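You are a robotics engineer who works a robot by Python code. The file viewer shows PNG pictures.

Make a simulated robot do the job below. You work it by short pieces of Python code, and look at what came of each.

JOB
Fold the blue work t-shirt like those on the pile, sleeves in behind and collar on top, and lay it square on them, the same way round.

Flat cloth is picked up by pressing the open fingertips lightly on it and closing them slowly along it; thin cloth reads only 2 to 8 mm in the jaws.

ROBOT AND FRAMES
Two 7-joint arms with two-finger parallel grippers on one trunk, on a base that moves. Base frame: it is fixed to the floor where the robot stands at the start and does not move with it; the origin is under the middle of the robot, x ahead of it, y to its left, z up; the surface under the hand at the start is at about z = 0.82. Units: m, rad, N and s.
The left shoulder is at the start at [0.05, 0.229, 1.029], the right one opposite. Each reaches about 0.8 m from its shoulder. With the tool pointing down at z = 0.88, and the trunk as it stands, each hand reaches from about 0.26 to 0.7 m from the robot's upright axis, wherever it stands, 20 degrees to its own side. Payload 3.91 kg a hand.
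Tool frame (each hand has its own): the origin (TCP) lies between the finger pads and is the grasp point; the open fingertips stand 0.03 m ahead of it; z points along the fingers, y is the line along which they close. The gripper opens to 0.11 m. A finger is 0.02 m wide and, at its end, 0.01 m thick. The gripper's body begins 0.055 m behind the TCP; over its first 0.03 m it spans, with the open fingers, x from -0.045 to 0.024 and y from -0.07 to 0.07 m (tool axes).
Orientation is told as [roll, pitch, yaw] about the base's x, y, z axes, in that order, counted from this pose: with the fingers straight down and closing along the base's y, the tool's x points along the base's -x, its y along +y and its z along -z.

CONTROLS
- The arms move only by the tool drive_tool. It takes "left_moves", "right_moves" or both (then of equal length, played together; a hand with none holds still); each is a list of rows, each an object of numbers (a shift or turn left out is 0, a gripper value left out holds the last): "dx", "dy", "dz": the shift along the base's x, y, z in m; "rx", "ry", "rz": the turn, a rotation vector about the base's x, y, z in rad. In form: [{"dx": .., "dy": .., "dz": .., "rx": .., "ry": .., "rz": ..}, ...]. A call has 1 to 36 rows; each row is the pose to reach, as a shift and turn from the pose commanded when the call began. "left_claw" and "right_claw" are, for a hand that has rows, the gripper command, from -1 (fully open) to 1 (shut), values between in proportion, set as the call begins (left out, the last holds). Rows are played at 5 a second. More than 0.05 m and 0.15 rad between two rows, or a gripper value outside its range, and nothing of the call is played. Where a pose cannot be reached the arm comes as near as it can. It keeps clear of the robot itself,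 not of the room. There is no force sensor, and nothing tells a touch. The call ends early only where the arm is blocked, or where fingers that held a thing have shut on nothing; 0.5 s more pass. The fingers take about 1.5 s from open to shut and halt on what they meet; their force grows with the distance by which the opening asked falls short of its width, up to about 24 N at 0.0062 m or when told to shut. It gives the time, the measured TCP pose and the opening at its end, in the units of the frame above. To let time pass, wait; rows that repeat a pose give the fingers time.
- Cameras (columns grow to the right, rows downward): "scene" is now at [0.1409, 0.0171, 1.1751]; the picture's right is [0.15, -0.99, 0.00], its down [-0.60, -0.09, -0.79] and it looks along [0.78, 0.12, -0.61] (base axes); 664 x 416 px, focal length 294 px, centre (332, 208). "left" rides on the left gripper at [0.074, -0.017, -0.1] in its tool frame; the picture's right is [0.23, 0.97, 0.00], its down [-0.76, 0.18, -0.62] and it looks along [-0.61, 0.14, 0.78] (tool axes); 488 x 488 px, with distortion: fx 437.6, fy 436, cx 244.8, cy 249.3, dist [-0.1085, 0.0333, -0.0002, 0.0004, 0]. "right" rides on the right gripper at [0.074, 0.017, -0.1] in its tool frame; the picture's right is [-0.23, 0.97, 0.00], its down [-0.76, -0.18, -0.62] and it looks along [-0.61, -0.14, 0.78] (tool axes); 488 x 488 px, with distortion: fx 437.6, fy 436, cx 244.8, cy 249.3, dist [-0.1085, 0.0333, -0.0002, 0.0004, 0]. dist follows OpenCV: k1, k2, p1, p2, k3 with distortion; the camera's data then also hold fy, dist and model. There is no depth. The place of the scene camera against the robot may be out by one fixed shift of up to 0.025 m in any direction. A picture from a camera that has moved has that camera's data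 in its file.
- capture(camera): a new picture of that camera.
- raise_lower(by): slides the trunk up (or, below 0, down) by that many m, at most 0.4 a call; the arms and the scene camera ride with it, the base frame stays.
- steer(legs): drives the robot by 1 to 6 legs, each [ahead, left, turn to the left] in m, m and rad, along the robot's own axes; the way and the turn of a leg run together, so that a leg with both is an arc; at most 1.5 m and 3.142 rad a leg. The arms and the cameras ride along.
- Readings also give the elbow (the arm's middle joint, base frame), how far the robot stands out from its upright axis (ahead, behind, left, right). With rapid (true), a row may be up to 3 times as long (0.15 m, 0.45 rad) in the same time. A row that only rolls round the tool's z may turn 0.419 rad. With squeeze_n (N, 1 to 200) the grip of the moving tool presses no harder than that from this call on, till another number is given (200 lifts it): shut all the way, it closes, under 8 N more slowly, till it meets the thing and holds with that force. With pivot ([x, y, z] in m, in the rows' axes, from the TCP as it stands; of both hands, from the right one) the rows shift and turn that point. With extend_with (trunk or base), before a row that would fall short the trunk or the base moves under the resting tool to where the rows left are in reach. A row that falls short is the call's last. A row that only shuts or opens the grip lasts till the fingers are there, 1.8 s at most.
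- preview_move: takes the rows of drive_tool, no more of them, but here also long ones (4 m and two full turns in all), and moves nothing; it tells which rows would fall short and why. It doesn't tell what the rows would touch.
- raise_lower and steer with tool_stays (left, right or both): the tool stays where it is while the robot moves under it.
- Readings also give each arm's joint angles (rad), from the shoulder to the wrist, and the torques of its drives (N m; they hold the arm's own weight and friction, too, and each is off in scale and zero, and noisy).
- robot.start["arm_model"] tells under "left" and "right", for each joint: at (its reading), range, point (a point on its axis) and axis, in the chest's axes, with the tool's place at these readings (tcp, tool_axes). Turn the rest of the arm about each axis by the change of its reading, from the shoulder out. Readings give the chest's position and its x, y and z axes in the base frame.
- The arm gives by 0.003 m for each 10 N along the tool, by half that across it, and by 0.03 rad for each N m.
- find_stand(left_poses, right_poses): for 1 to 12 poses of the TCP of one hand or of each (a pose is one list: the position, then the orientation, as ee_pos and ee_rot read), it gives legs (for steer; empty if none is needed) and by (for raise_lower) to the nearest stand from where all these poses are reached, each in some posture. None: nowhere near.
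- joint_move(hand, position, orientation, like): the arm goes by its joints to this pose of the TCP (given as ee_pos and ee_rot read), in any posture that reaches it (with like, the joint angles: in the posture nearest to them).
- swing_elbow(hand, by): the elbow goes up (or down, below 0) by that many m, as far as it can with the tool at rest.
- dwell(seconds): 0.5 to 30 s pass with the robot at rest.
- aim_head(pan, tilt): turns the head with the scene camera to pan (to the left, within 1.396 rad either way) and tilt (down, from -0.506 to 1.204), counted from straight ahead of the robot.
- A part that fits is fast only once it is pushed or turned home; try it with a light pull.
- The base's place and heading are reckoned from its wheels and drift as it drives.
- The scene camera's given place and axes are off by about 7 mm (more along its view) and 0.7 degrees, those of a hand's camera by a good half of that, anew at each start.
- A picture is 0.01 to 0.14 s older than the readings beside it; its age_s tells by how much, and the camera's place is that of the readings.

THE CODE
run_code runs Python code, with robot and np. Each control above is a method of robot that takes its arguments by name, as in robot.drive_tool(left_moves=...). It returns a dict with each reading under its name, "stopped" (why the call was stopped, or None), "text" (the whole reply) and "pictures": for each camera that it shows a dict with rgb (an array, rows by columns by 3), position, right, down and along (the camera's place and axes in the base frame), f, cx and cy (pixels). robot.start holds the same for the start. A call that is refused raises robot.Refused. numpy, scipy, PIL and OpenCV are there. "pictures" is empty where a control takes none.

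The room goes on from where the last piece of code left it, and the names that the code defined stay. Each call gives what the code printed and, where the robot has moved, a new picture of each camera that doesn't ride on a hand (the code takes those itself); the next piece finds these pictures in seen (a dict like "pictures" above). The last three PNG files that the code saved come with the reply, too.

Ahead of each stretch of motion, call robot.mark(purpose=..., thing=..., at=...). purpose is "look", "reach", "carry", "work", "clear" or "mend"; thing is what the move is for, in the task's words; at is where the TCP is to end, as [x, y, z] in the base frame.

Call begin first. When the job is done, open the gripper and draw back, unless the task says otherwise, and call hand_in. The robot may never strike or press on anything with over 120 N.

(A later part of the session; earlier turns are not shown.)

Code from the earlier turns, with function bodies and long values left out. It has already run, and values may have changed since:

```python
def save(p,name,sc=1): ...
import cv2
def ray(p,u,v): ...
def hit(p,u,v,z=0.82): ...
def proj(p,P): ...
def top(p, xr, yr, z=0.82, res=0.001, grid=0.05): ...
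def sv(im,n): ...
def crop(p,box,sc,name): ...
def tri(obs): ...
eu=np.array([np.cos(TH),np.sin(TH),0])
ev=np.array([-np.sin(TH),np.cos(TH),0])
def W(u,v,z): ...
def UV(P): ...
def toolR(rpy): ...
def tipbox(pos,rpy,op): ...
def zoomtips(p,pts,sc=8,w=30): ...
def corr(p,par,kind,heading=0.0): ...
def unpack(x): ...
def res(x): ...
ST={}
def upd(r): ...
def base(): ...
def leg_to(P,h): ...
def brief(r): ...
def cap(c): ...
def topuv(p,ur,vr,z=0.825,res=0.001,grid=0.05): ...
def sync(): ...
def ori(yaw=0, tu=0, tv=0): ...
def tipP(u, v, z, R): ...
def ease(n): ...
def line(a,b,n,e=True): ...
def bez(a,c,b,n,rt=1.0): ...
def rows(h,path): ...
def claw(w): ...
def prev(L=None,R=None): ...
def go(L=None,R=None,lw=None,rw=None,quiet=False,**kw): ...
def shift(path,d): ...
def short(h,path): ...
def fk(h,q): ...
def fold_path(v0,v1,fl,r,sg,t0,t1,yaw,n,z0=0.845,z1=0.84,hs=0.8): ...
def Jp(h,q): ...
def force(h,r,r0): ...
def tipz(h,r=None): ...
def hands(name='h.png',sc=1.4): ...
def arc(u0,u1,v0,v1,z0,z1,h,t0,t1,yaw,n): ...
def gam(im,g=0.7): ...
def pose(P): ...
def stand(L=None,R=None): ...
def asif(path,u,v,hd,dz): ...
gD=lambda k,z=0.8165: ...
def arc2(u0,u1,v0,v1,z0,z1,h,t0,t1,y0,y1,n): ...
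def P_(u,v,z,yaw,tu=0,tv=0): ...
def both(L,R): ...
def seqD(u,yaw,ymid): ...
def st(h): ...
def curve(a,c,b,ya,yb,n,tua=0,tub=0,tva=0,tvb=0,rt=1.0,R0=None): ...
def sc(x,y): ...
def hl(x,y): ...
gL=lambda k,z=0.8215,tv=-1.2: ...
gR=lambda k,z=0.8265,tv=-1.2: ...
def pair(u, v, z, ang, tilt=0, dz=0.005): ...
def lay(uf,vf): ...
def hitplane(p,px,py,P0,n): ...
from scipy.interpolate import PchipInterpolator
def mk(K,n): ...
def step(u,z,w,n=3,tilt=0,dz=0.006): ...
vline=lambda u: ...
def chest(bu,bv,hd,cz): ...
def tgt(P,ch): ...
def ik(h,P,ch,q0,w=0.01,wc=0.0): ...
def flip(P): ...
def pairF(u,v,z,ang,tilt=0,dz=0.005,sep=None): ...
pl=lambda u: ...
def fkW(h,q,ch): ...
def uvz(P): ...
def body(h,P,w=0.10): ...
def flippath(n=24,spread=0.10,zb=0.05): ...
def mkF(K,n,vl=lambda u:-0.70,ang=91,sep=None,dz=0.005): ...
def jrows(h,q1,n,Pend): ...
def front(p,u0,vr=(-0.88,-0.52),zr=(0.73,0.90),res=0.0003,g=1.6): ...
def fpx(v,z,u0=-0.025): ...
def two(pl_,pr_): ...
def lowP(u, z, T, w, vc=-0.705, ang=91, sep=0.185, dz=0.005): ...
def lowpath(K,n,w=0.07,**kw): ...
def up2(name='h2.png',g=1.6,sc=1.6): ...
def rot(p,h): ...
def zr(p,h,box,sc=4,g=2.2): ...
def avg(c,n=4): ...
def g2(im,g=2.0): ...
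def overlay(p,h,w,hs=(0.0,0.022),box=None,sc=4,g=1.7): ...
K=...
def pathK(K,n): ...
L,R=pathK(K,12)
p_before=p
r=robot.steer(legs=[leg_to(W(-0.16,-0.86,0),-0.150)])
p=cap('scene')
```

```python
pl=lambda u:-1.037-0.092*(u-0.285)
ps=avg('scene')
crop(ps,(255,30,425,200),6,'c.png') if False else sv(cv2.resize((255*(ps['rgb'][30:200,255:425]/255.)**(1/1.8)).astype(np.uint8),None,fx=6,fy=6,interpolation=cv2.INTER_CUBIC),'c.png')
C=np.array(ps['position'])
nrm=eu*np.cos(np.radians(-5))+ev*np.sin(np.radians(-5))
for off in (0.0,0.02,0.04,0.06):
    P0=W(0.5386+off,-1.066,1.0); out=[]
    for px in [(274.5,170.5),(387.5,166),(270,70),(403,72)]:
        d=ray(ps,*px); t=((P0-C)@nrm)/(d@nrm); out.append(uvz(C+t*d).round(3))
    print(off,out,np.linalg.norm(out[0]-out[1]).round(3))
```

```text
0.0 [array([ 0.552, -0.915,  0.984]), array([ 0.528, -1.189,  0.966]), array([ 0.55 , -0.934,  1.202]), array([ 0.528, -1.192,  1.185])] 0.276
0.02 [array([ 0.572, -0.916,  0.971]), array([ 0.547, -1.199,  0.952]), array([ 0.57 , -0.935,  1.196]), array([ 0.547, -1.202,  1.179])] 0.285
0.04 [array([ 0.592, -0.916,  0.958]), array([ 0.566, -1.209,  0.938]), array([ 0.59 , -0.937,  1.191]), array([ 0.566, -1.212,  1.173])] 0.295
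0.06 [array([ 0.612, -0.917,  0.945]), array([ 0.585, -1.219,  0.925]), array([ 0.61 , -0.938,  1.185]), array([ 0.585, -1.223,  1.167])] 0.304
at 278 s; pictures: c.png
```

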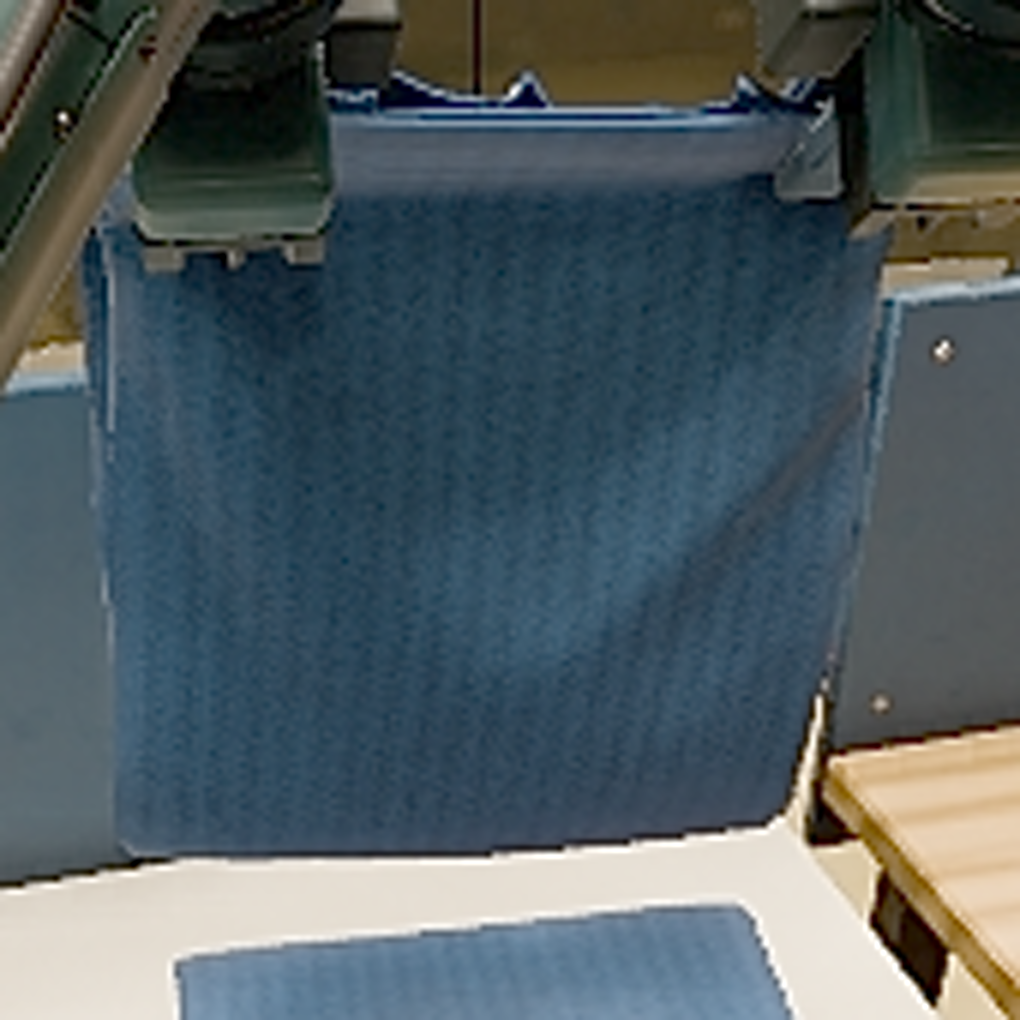

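```python
SP=0.194
def KP(u,z,T,ang=85,dv=0.0,sep=None): return [u,z,T,pl(u)+dv,ang,sep or SP]
s0=(st('left')+st('right'))/2
K=[[s0[0],s0[2]-0.0025,55,s0[1],85.2,SP],KP(0.566,1.185,55,dv=-0.003),KP(0.572,1.148,55,dv=-0.003)]
L,R=pathK(K,7)
L2,R2=pathK([K[-1],KP(0.566,1.12,55,dv=-0.003),KP(0.44,1.005,60,84),KP(0.35,0.925,67,82),KP(0.314,0.901,70,81.3)],16)
L3,R3=pathK([KP(0.314,0.91,70,81.3),KP(0.22,0.915,70,81.3)],4)
print(both(L+L2+L3,R+R2+R3))
r=go(L,R)
def look(name='c.png',box=(255,40,435,330),sc=4,g=1.5):
    p=cap('scene'); sv(cv2.resize((255*(np.asarray(p['rgb'])[box[1]:box[3],box[0]:box[2]]/255.)**(1/g)).astype(np.uint8),None,fx=sc,fy=sc,interpolation=cv2.INTER_CUBIC),name); return p
p=look()
sv(g2(topuv(p,(0.18,0.70),(-1.30,-0.82),z=0.88,res=0.0006),1.5),'t.png')
```

```text
every row is in reach
stopped None t 283.7 base [ 0.4237 -0.8844 -0.158 ] [-0.1718 -0.8681]
left uvz [ 0.5548 -0.9685] 1.1655 rot [0.96, 0.004, -1.499] op 0.007 tq [17.86, 0.97, 2.13, 3.93, -0.6, 0.79, 0.12]
right uvz [ 0.5387 -1.1602] 1.171 rot [-0.956, 0.0, 1.646] op 0.0067 tq [18.36, 0.27, 3.55, 3.42, -0.44, 0.8, -0.09]
  left meas-cmd [-0.001  -0.001   0.0003]
  right meas-cmd [-0.0004  0.0006  0.0008]
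at 284 s; pictures: scene, c.png, t.png
```

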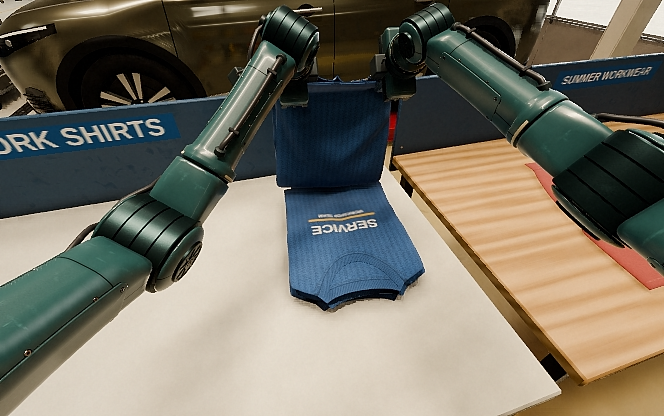

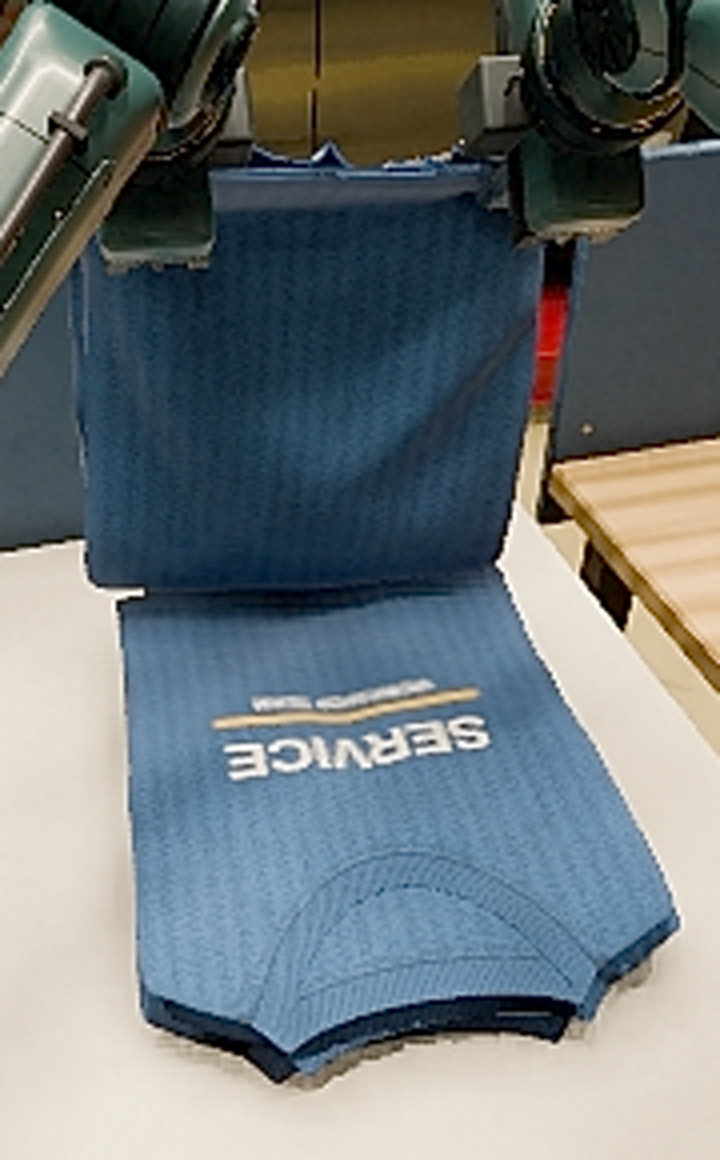

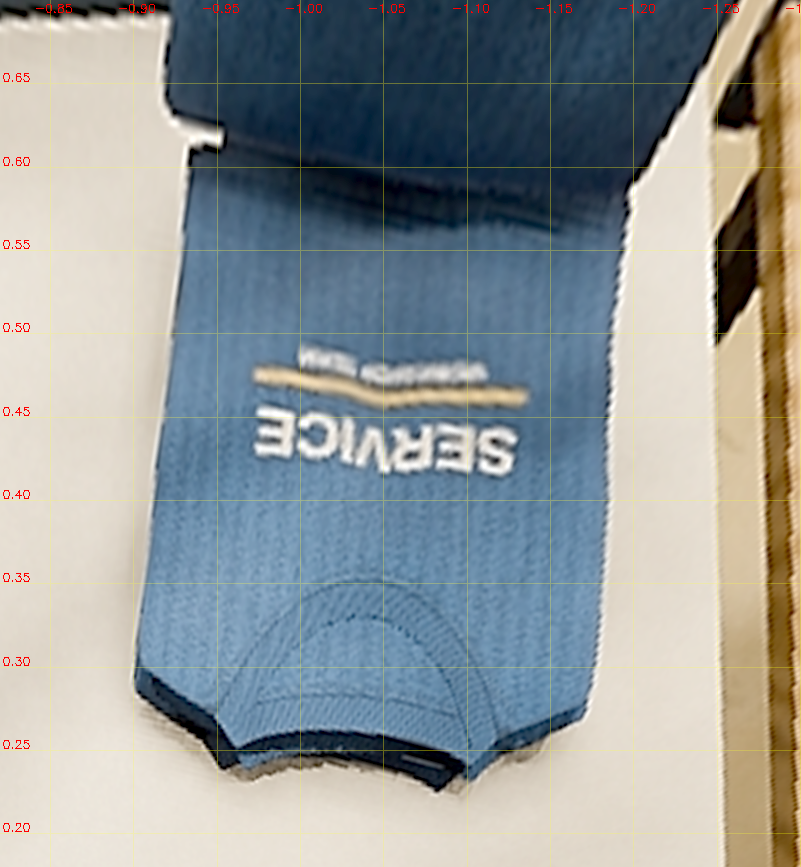

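```python
K=[KP(0.572,1.148,55,dv=-0.003),KP(0.577,1.152,55,dv=-0.010),KP(0.579,1.148,55,dv=-0.010)]
L,R=pathK(K,4)
L2,R2=pathK([K[-1],KP(0.574,1.122,55,dv=-0.009),KP(0.545,1.09,56,84.5,dv=-0.006),KP(0.49,1.045,58,84,dv=-0.003)],10)
r=go(L+L2,R+R2,quiet=True)
p=look(); sv(g2(topuv(p,(0.18,0.70),(-1.30,-0.82),z=0.88,res=0.0006),1.5),'t.png')
a,b=up2(g=1.3)
```

```text
at 292 s; pictures: scene, c.png, t.png, h2.png
```

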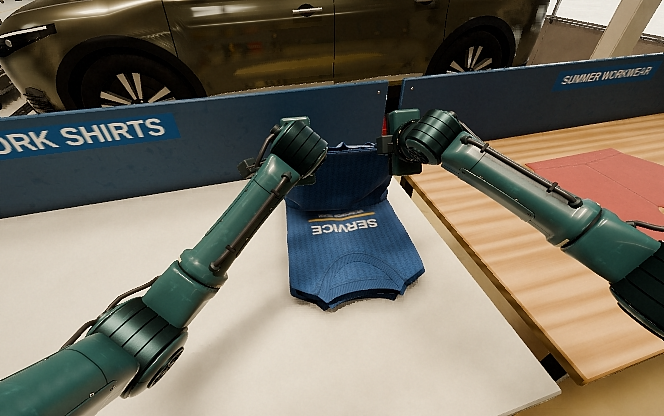

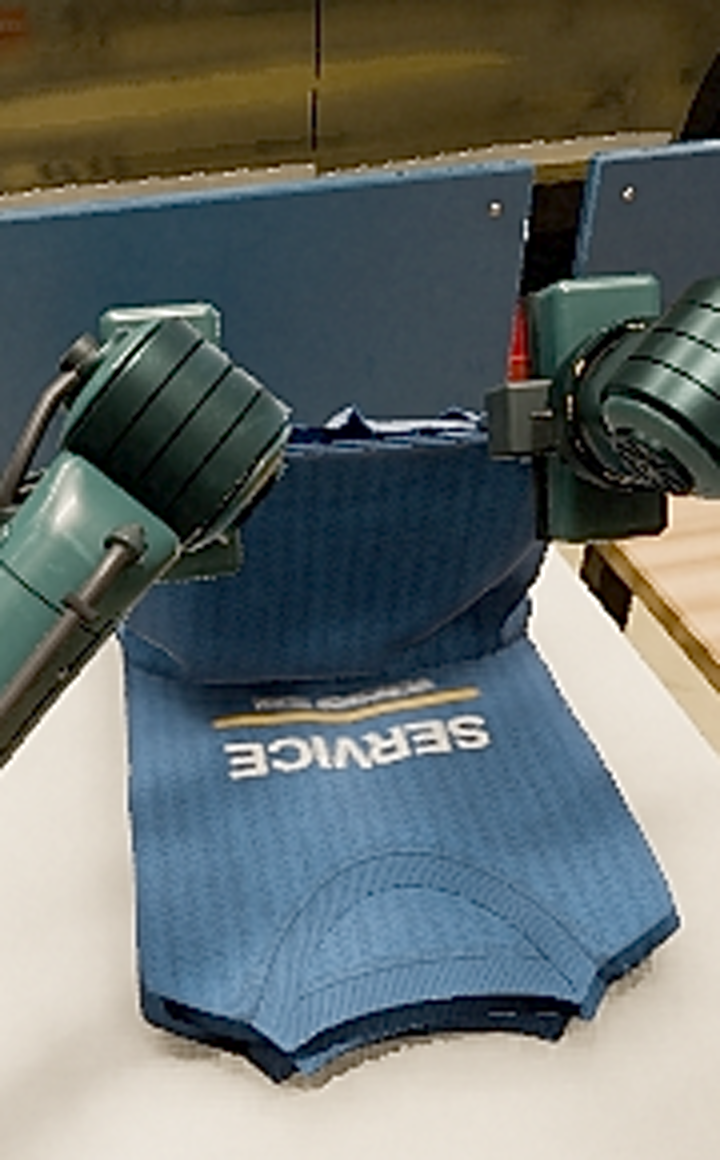

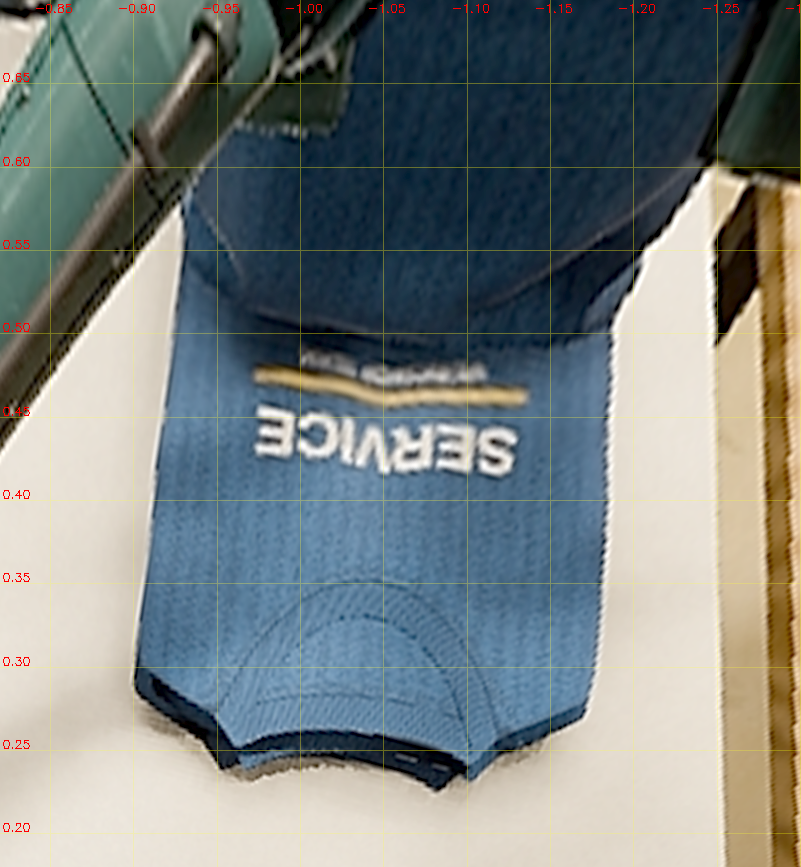

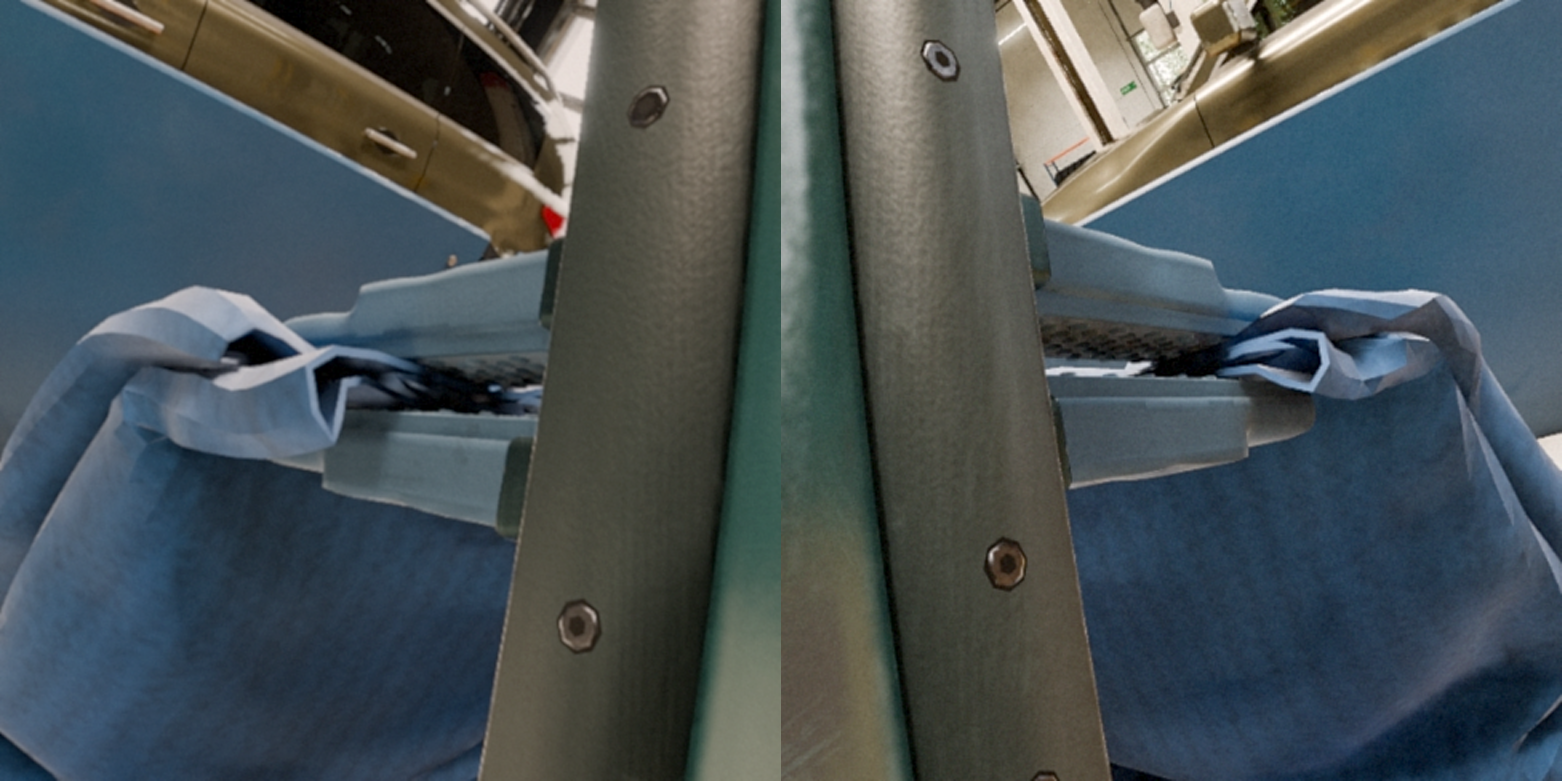

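```python
K=[KP(0.49,1.045,58,84,dv=-0.003),KP(0.42,0.997,62,83.2,dv=-0.002),KP(0.362,0.952,66,82.3,dv=-0.001),KP(0.334,0.922,68,81.8)]
L,R=pathK(K,13)
r=go(L,R,quiet=True)
p=look(box=(255,140,455,340),sc=5); sv(g2(topuv(p,(0.18,0.70),(-1.30,-0.82),z=0.895,res=0.0006),1.5),'t.png')
a,b=up2(g=1.3)
```

```text
at 297 s; pictures: scene, c.png, t.png, h2.png
```

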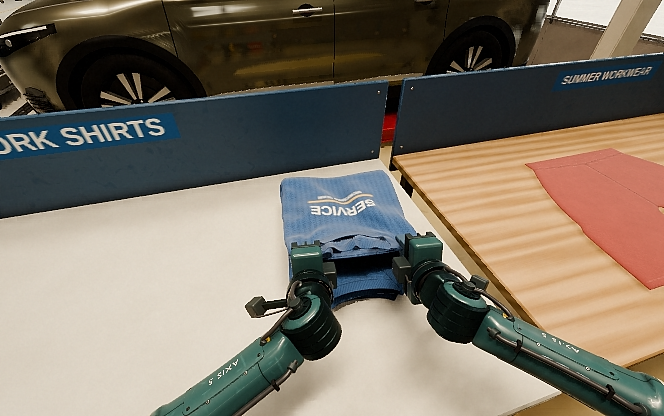

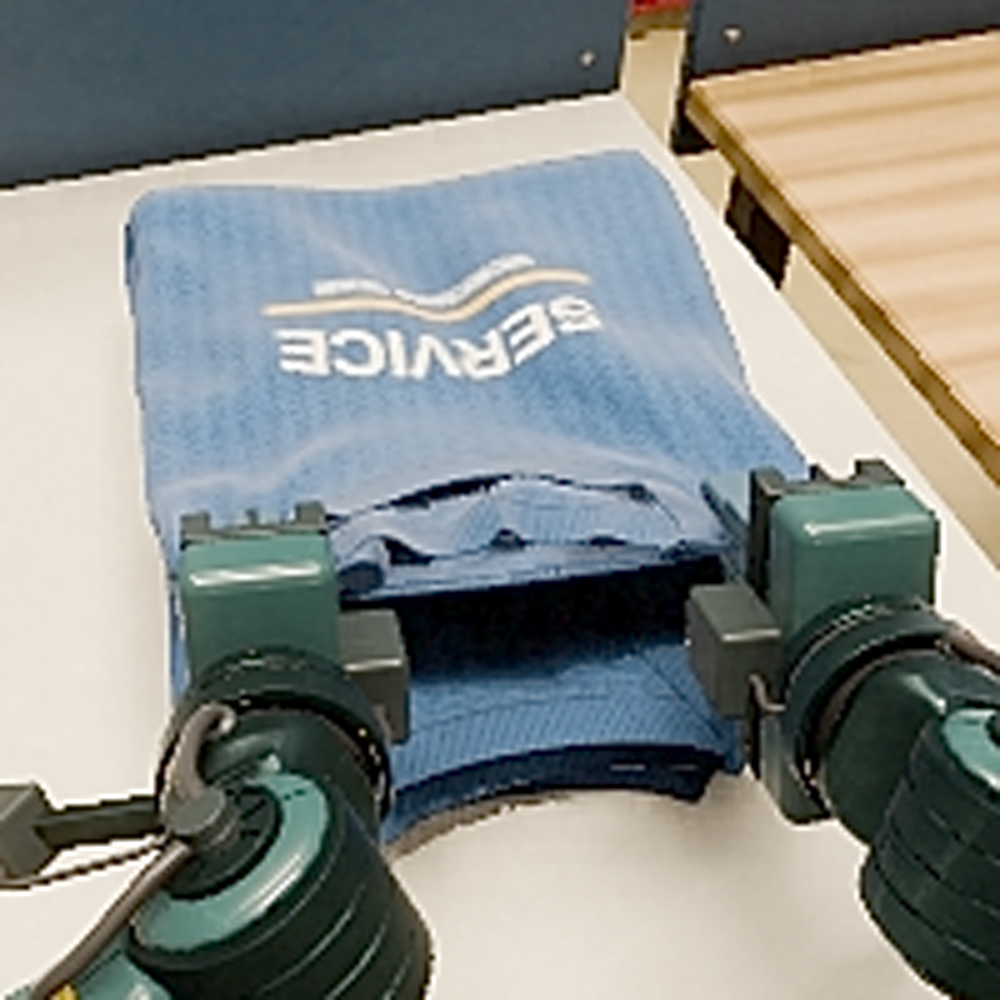

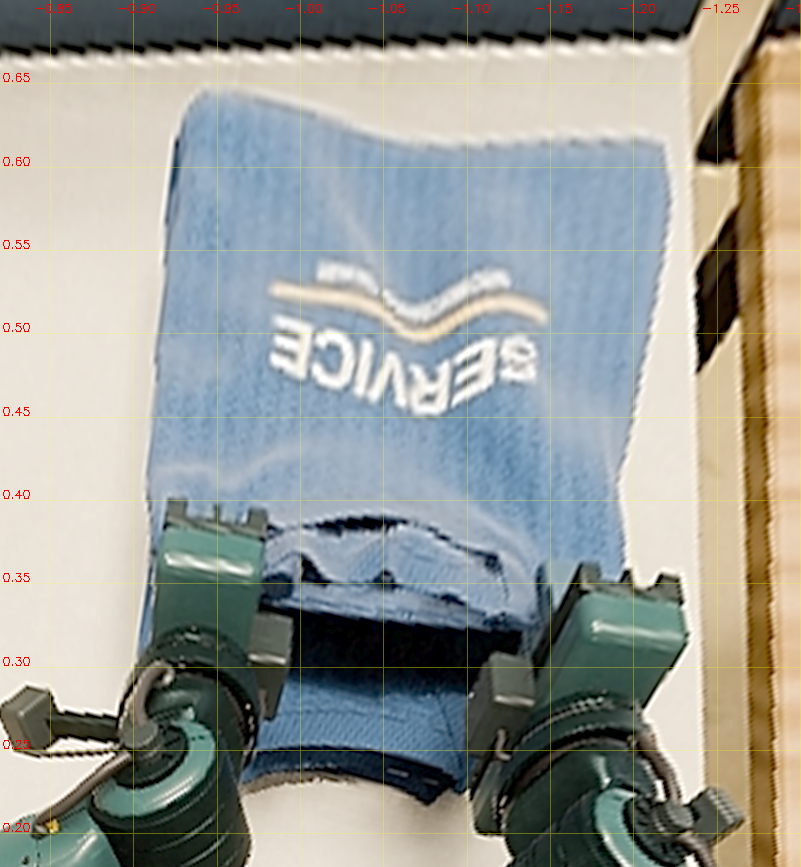

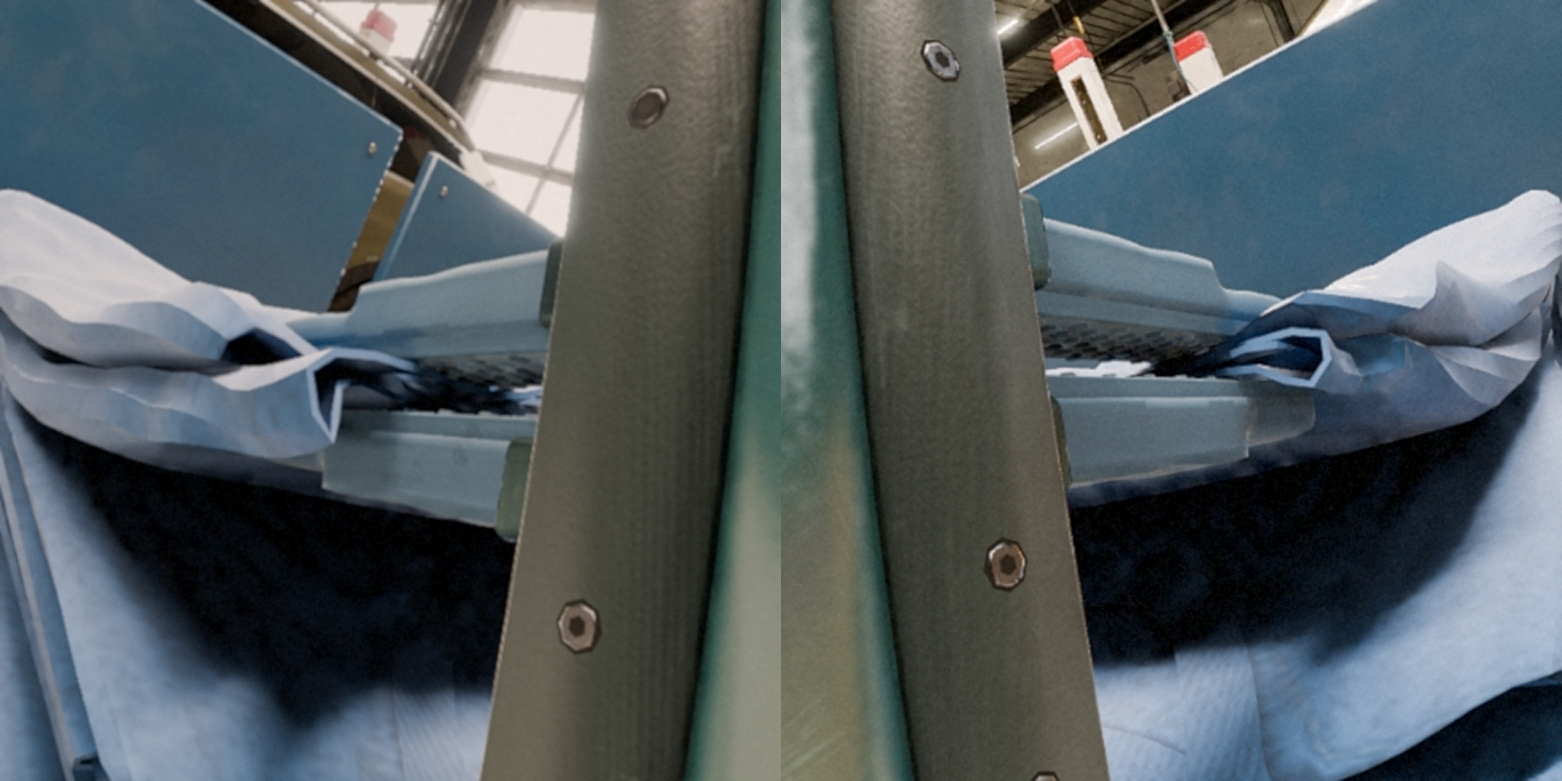

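```python
ref=dict(ST)
K=[KP(0.334,0.922,68,81.8),KP(0.320,0.912,70,82),KP(0.312,0.902,72,82.2)]
L,R=pathK(K,6)
r=go(L,R)
print([(force(h,r,ref).round(1),round(float(tipz(h)),4)) for h in('left','right')])
p=look(box=(255,140,455,340),sc=5); sv(g2(topuv(p,(0.18,0.70),(-1.30,-0.82),z=0.905,res=0.0006),1.5),'t.png')
a,b=up2(g=1.3)
```

```text
stopped None t 301.9 base [ 0.4237 -0.8844 -0.158 ] [-0.1718 -0.8681]
left uvz [ 0.2962 -0.94  ] 0.91 rot [1.258, -0.002, -1.544] op 0.007 tq [6.44, -1.14, 1.92, 4.11, -1.03, 0.21, 0.11]
right uvz [ 0.2703 -1.1305] 0.9168 rot [-1.255, 0.003, 1.597] op 0.0065 tq [9.19, 1.48, 4.4, 5.03, -0.78, 0.05, -0.11]
  left meas-cmd [-0.0006 -0.0006 -0.0013]
  right meas-cmd [-0.0004  0.0012  0.0005]
[(array([ 2.4, -0. ,  0.4]), 0.9008), (array([ 4. ,  1. , -0.9]), 0.9075)]
at 304 s; pictures: scene, c.png, t.png, h2.png
```

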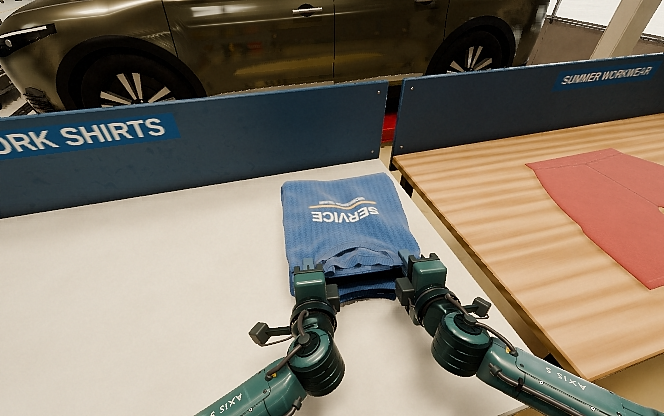

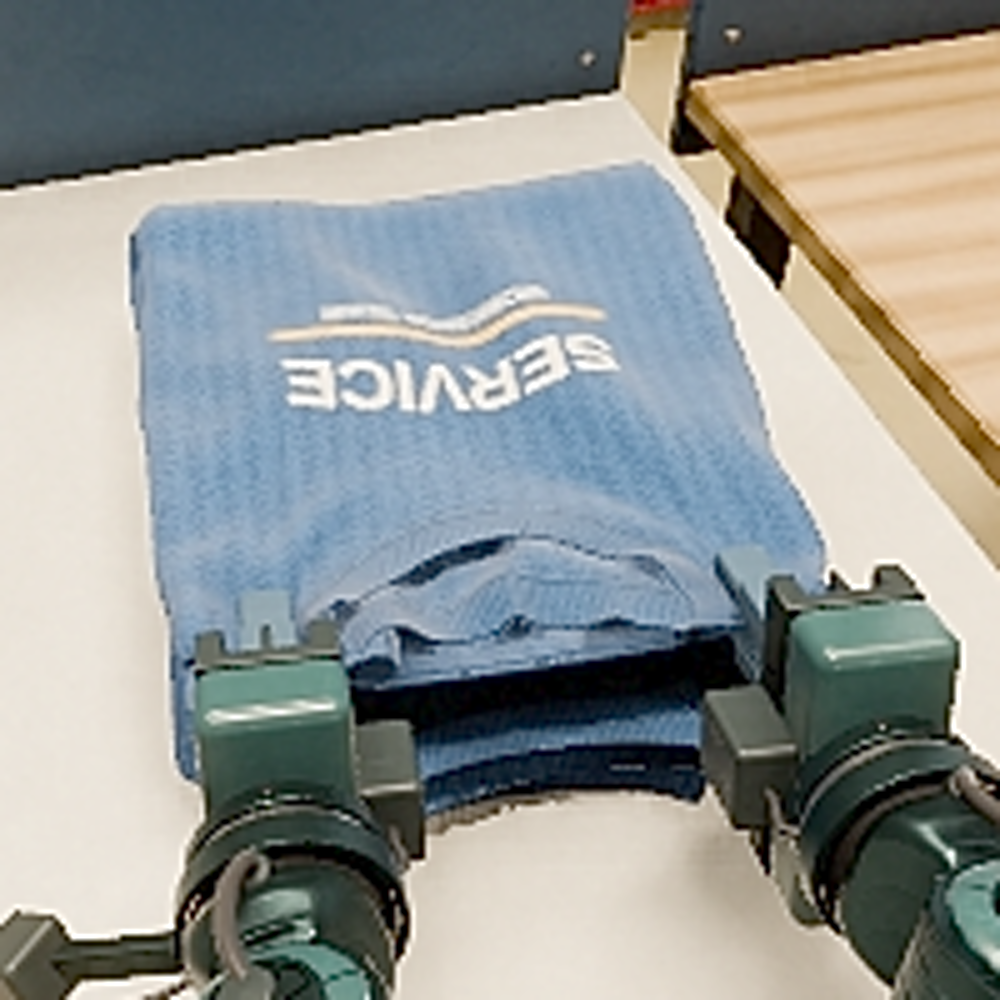

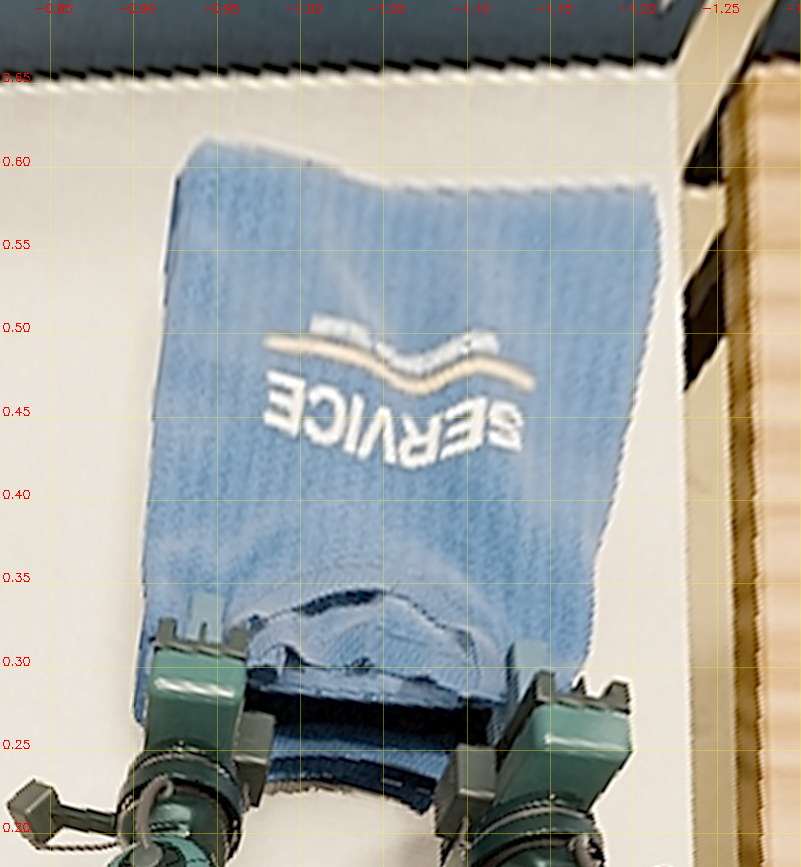

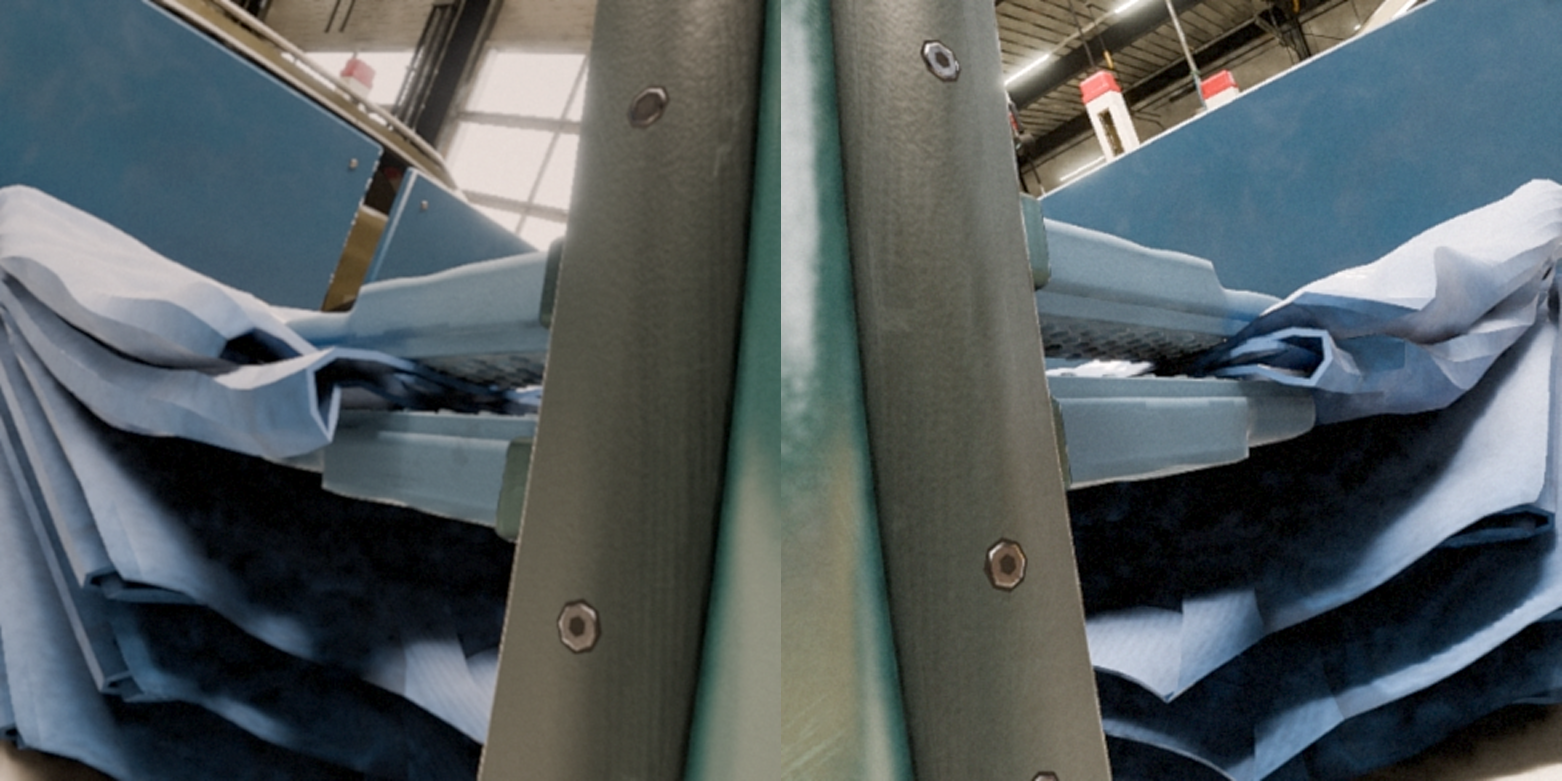

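```python
robot.mark(purpose='clear',thing='folded blue work t-shirt on the pile',at=[float(x) for x in pairF(0.22,pl(0.22),0.915,82.2,72,sep=SP)[0][0]])
S=[pairF(0.312,pl(0.312),z_,82.2,72,0.005,SP) for z_ in (0.905,0.908,0.908)]
L2,R2=pathK([KP(0.312,0.908,72,82.2),KP(0.265,0.907,72,82.2),KP(0.225,0.915,72,82.2)],10)
L=[x[0] for x in S]+L2; R=[x[1] for x in S]+R2
print(both(L,R))
r=go(L,R,lw=0.032,rw=0.032)
p=look(box=(255,140,455,340),sc=5); sv(g2(topuv(p,(0.18,0.70),(-1.30,-0.82),z=0.90,res=0.0006),1.5),'t.png')
a,b=up2(g=1.5)
```

```text
every row is in reach
stopped None t 308.2 base [ 0.4237 -0.8844 -0.158 ] [-0.1718 -0.8681]
left uvz [ 0.2094 -0.9314] 0.9234 rot [1.258, -0.004, -1.544] op 0.0321 tq [4.88, -2.19, 1.41, 3.99, -0.86, 0.33, 0.06]
right uvz [ 0.183  -1.1232] 0.93 rot [-1.255, 0.003, 1.597] op 0.0315 tq [6.42, 2.39, 3.48, 5.12, -0.78, 0.24, -0.11]
  left meas-cmd [-0.0005  0.0001 -0.0009]
  right meas-cmd [-0.0007  0.0004  0.0007]
at 308 s; pictures: scene, c.png, t.png, h2.png
```

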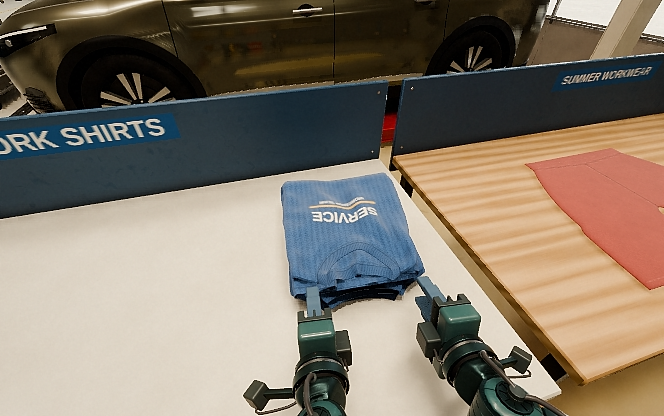

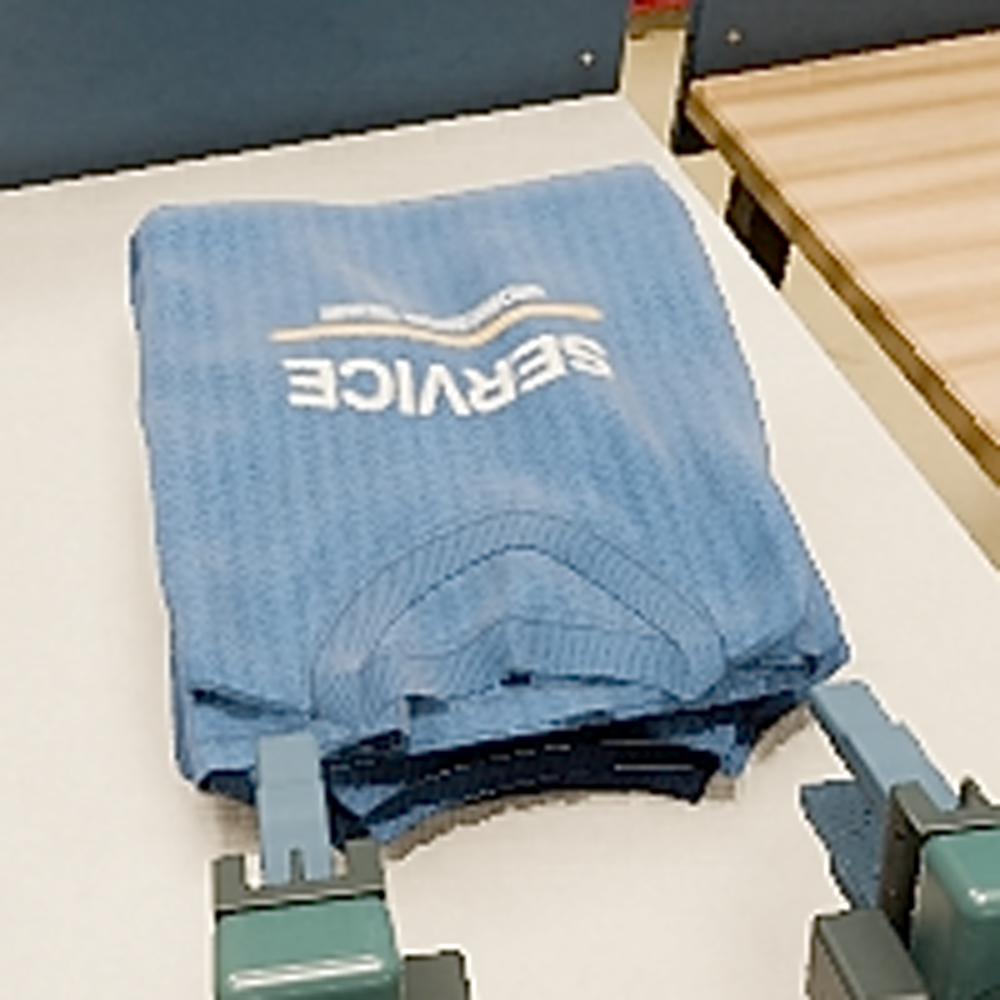

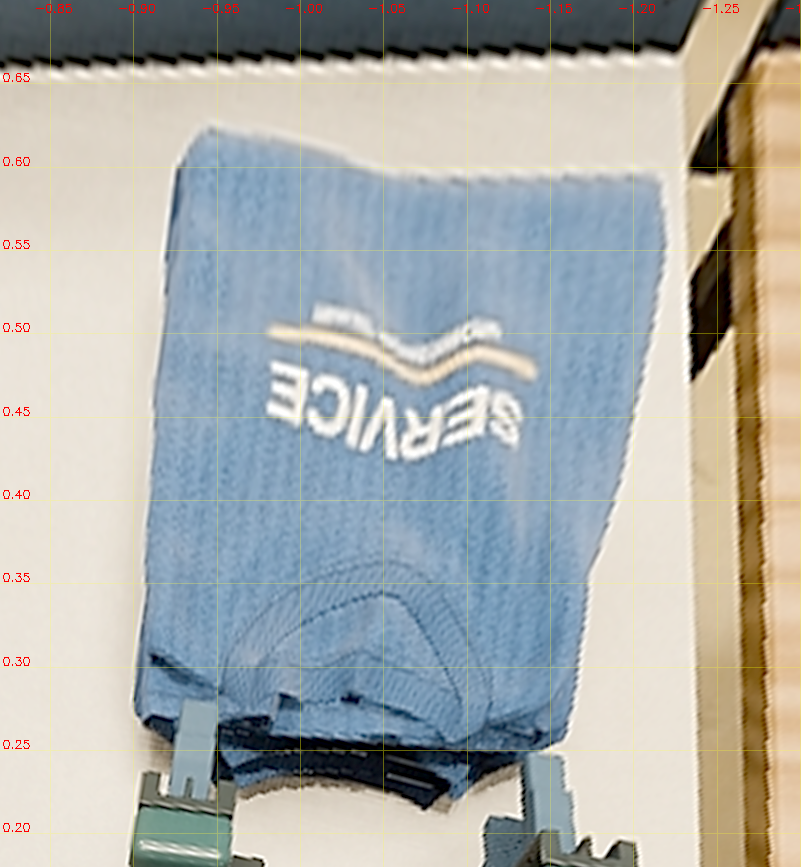

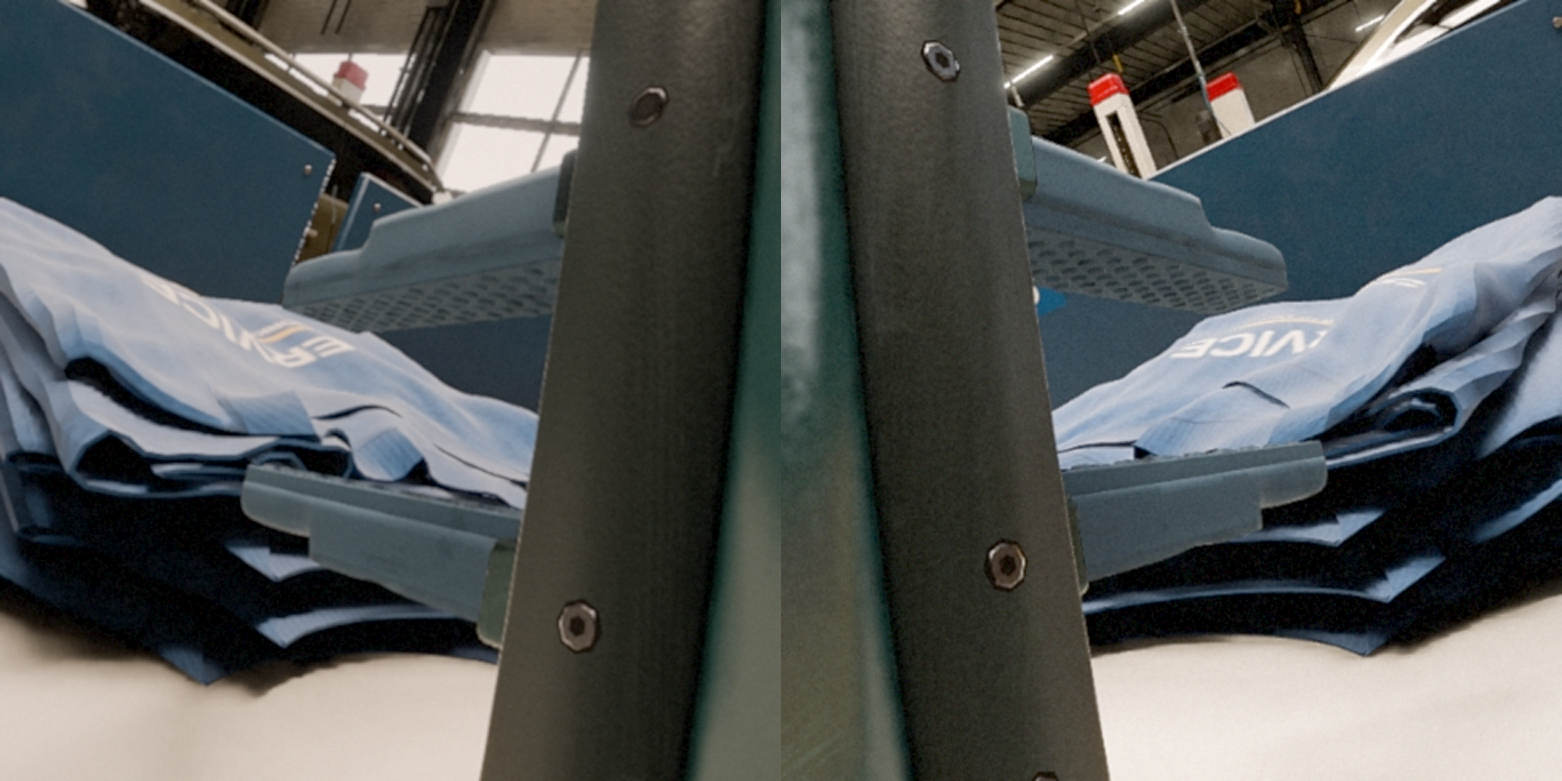

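```python
pf=avg('scene',6); a=avg('left'); b=avg('right')
def big(p,box,sc,g=1.4): return cv2.resize((255*(np.asarray(p['rgb'])[box[1]:box[3],box[0]:box[2]]/255.)**(1/g)).astype(np.uint8),None,fx=sc,fy=sc,interpolation=cv2.INTER_CUBIC)
box=(270,160,440,320)
im=big(pf,box,7).copy()
pile=[(0.615,-0.934),(0.590,-1.198),(0.277,-1.172),(0.240,-1.10),(0.252,-0.962),(0.303,-0.903)]
for z_,col in((0.88,(255,0,0)),(0.905,(255,255,0))):
    pts=np.array([(proj(pf,W(u_,v_,z_))-box[:2]+.5)*7 for u_,v_ in pile]).astype(np.int32); cv2.polylines(im,[pts],True,col,1)
sv(im,'c.png')
sv(zr(a,'left',(0,100,345,440),4,1.3),'l.png'); sv(zr(b,'right',(143,100,488,440),4,1.3),'r.png')
print(uvz(np.array(pf['position'])),uvz(np.array(a['position'])),uvz(np.array(b['position'])))
```

```text
[-0.0336 -0.8935  1.3633] [ 0.1208 -0.8445  0.939 ] [ 0.0718 -1.1843  0.9413]
at 308 s; pictures: c.png, l.png, r.png
```

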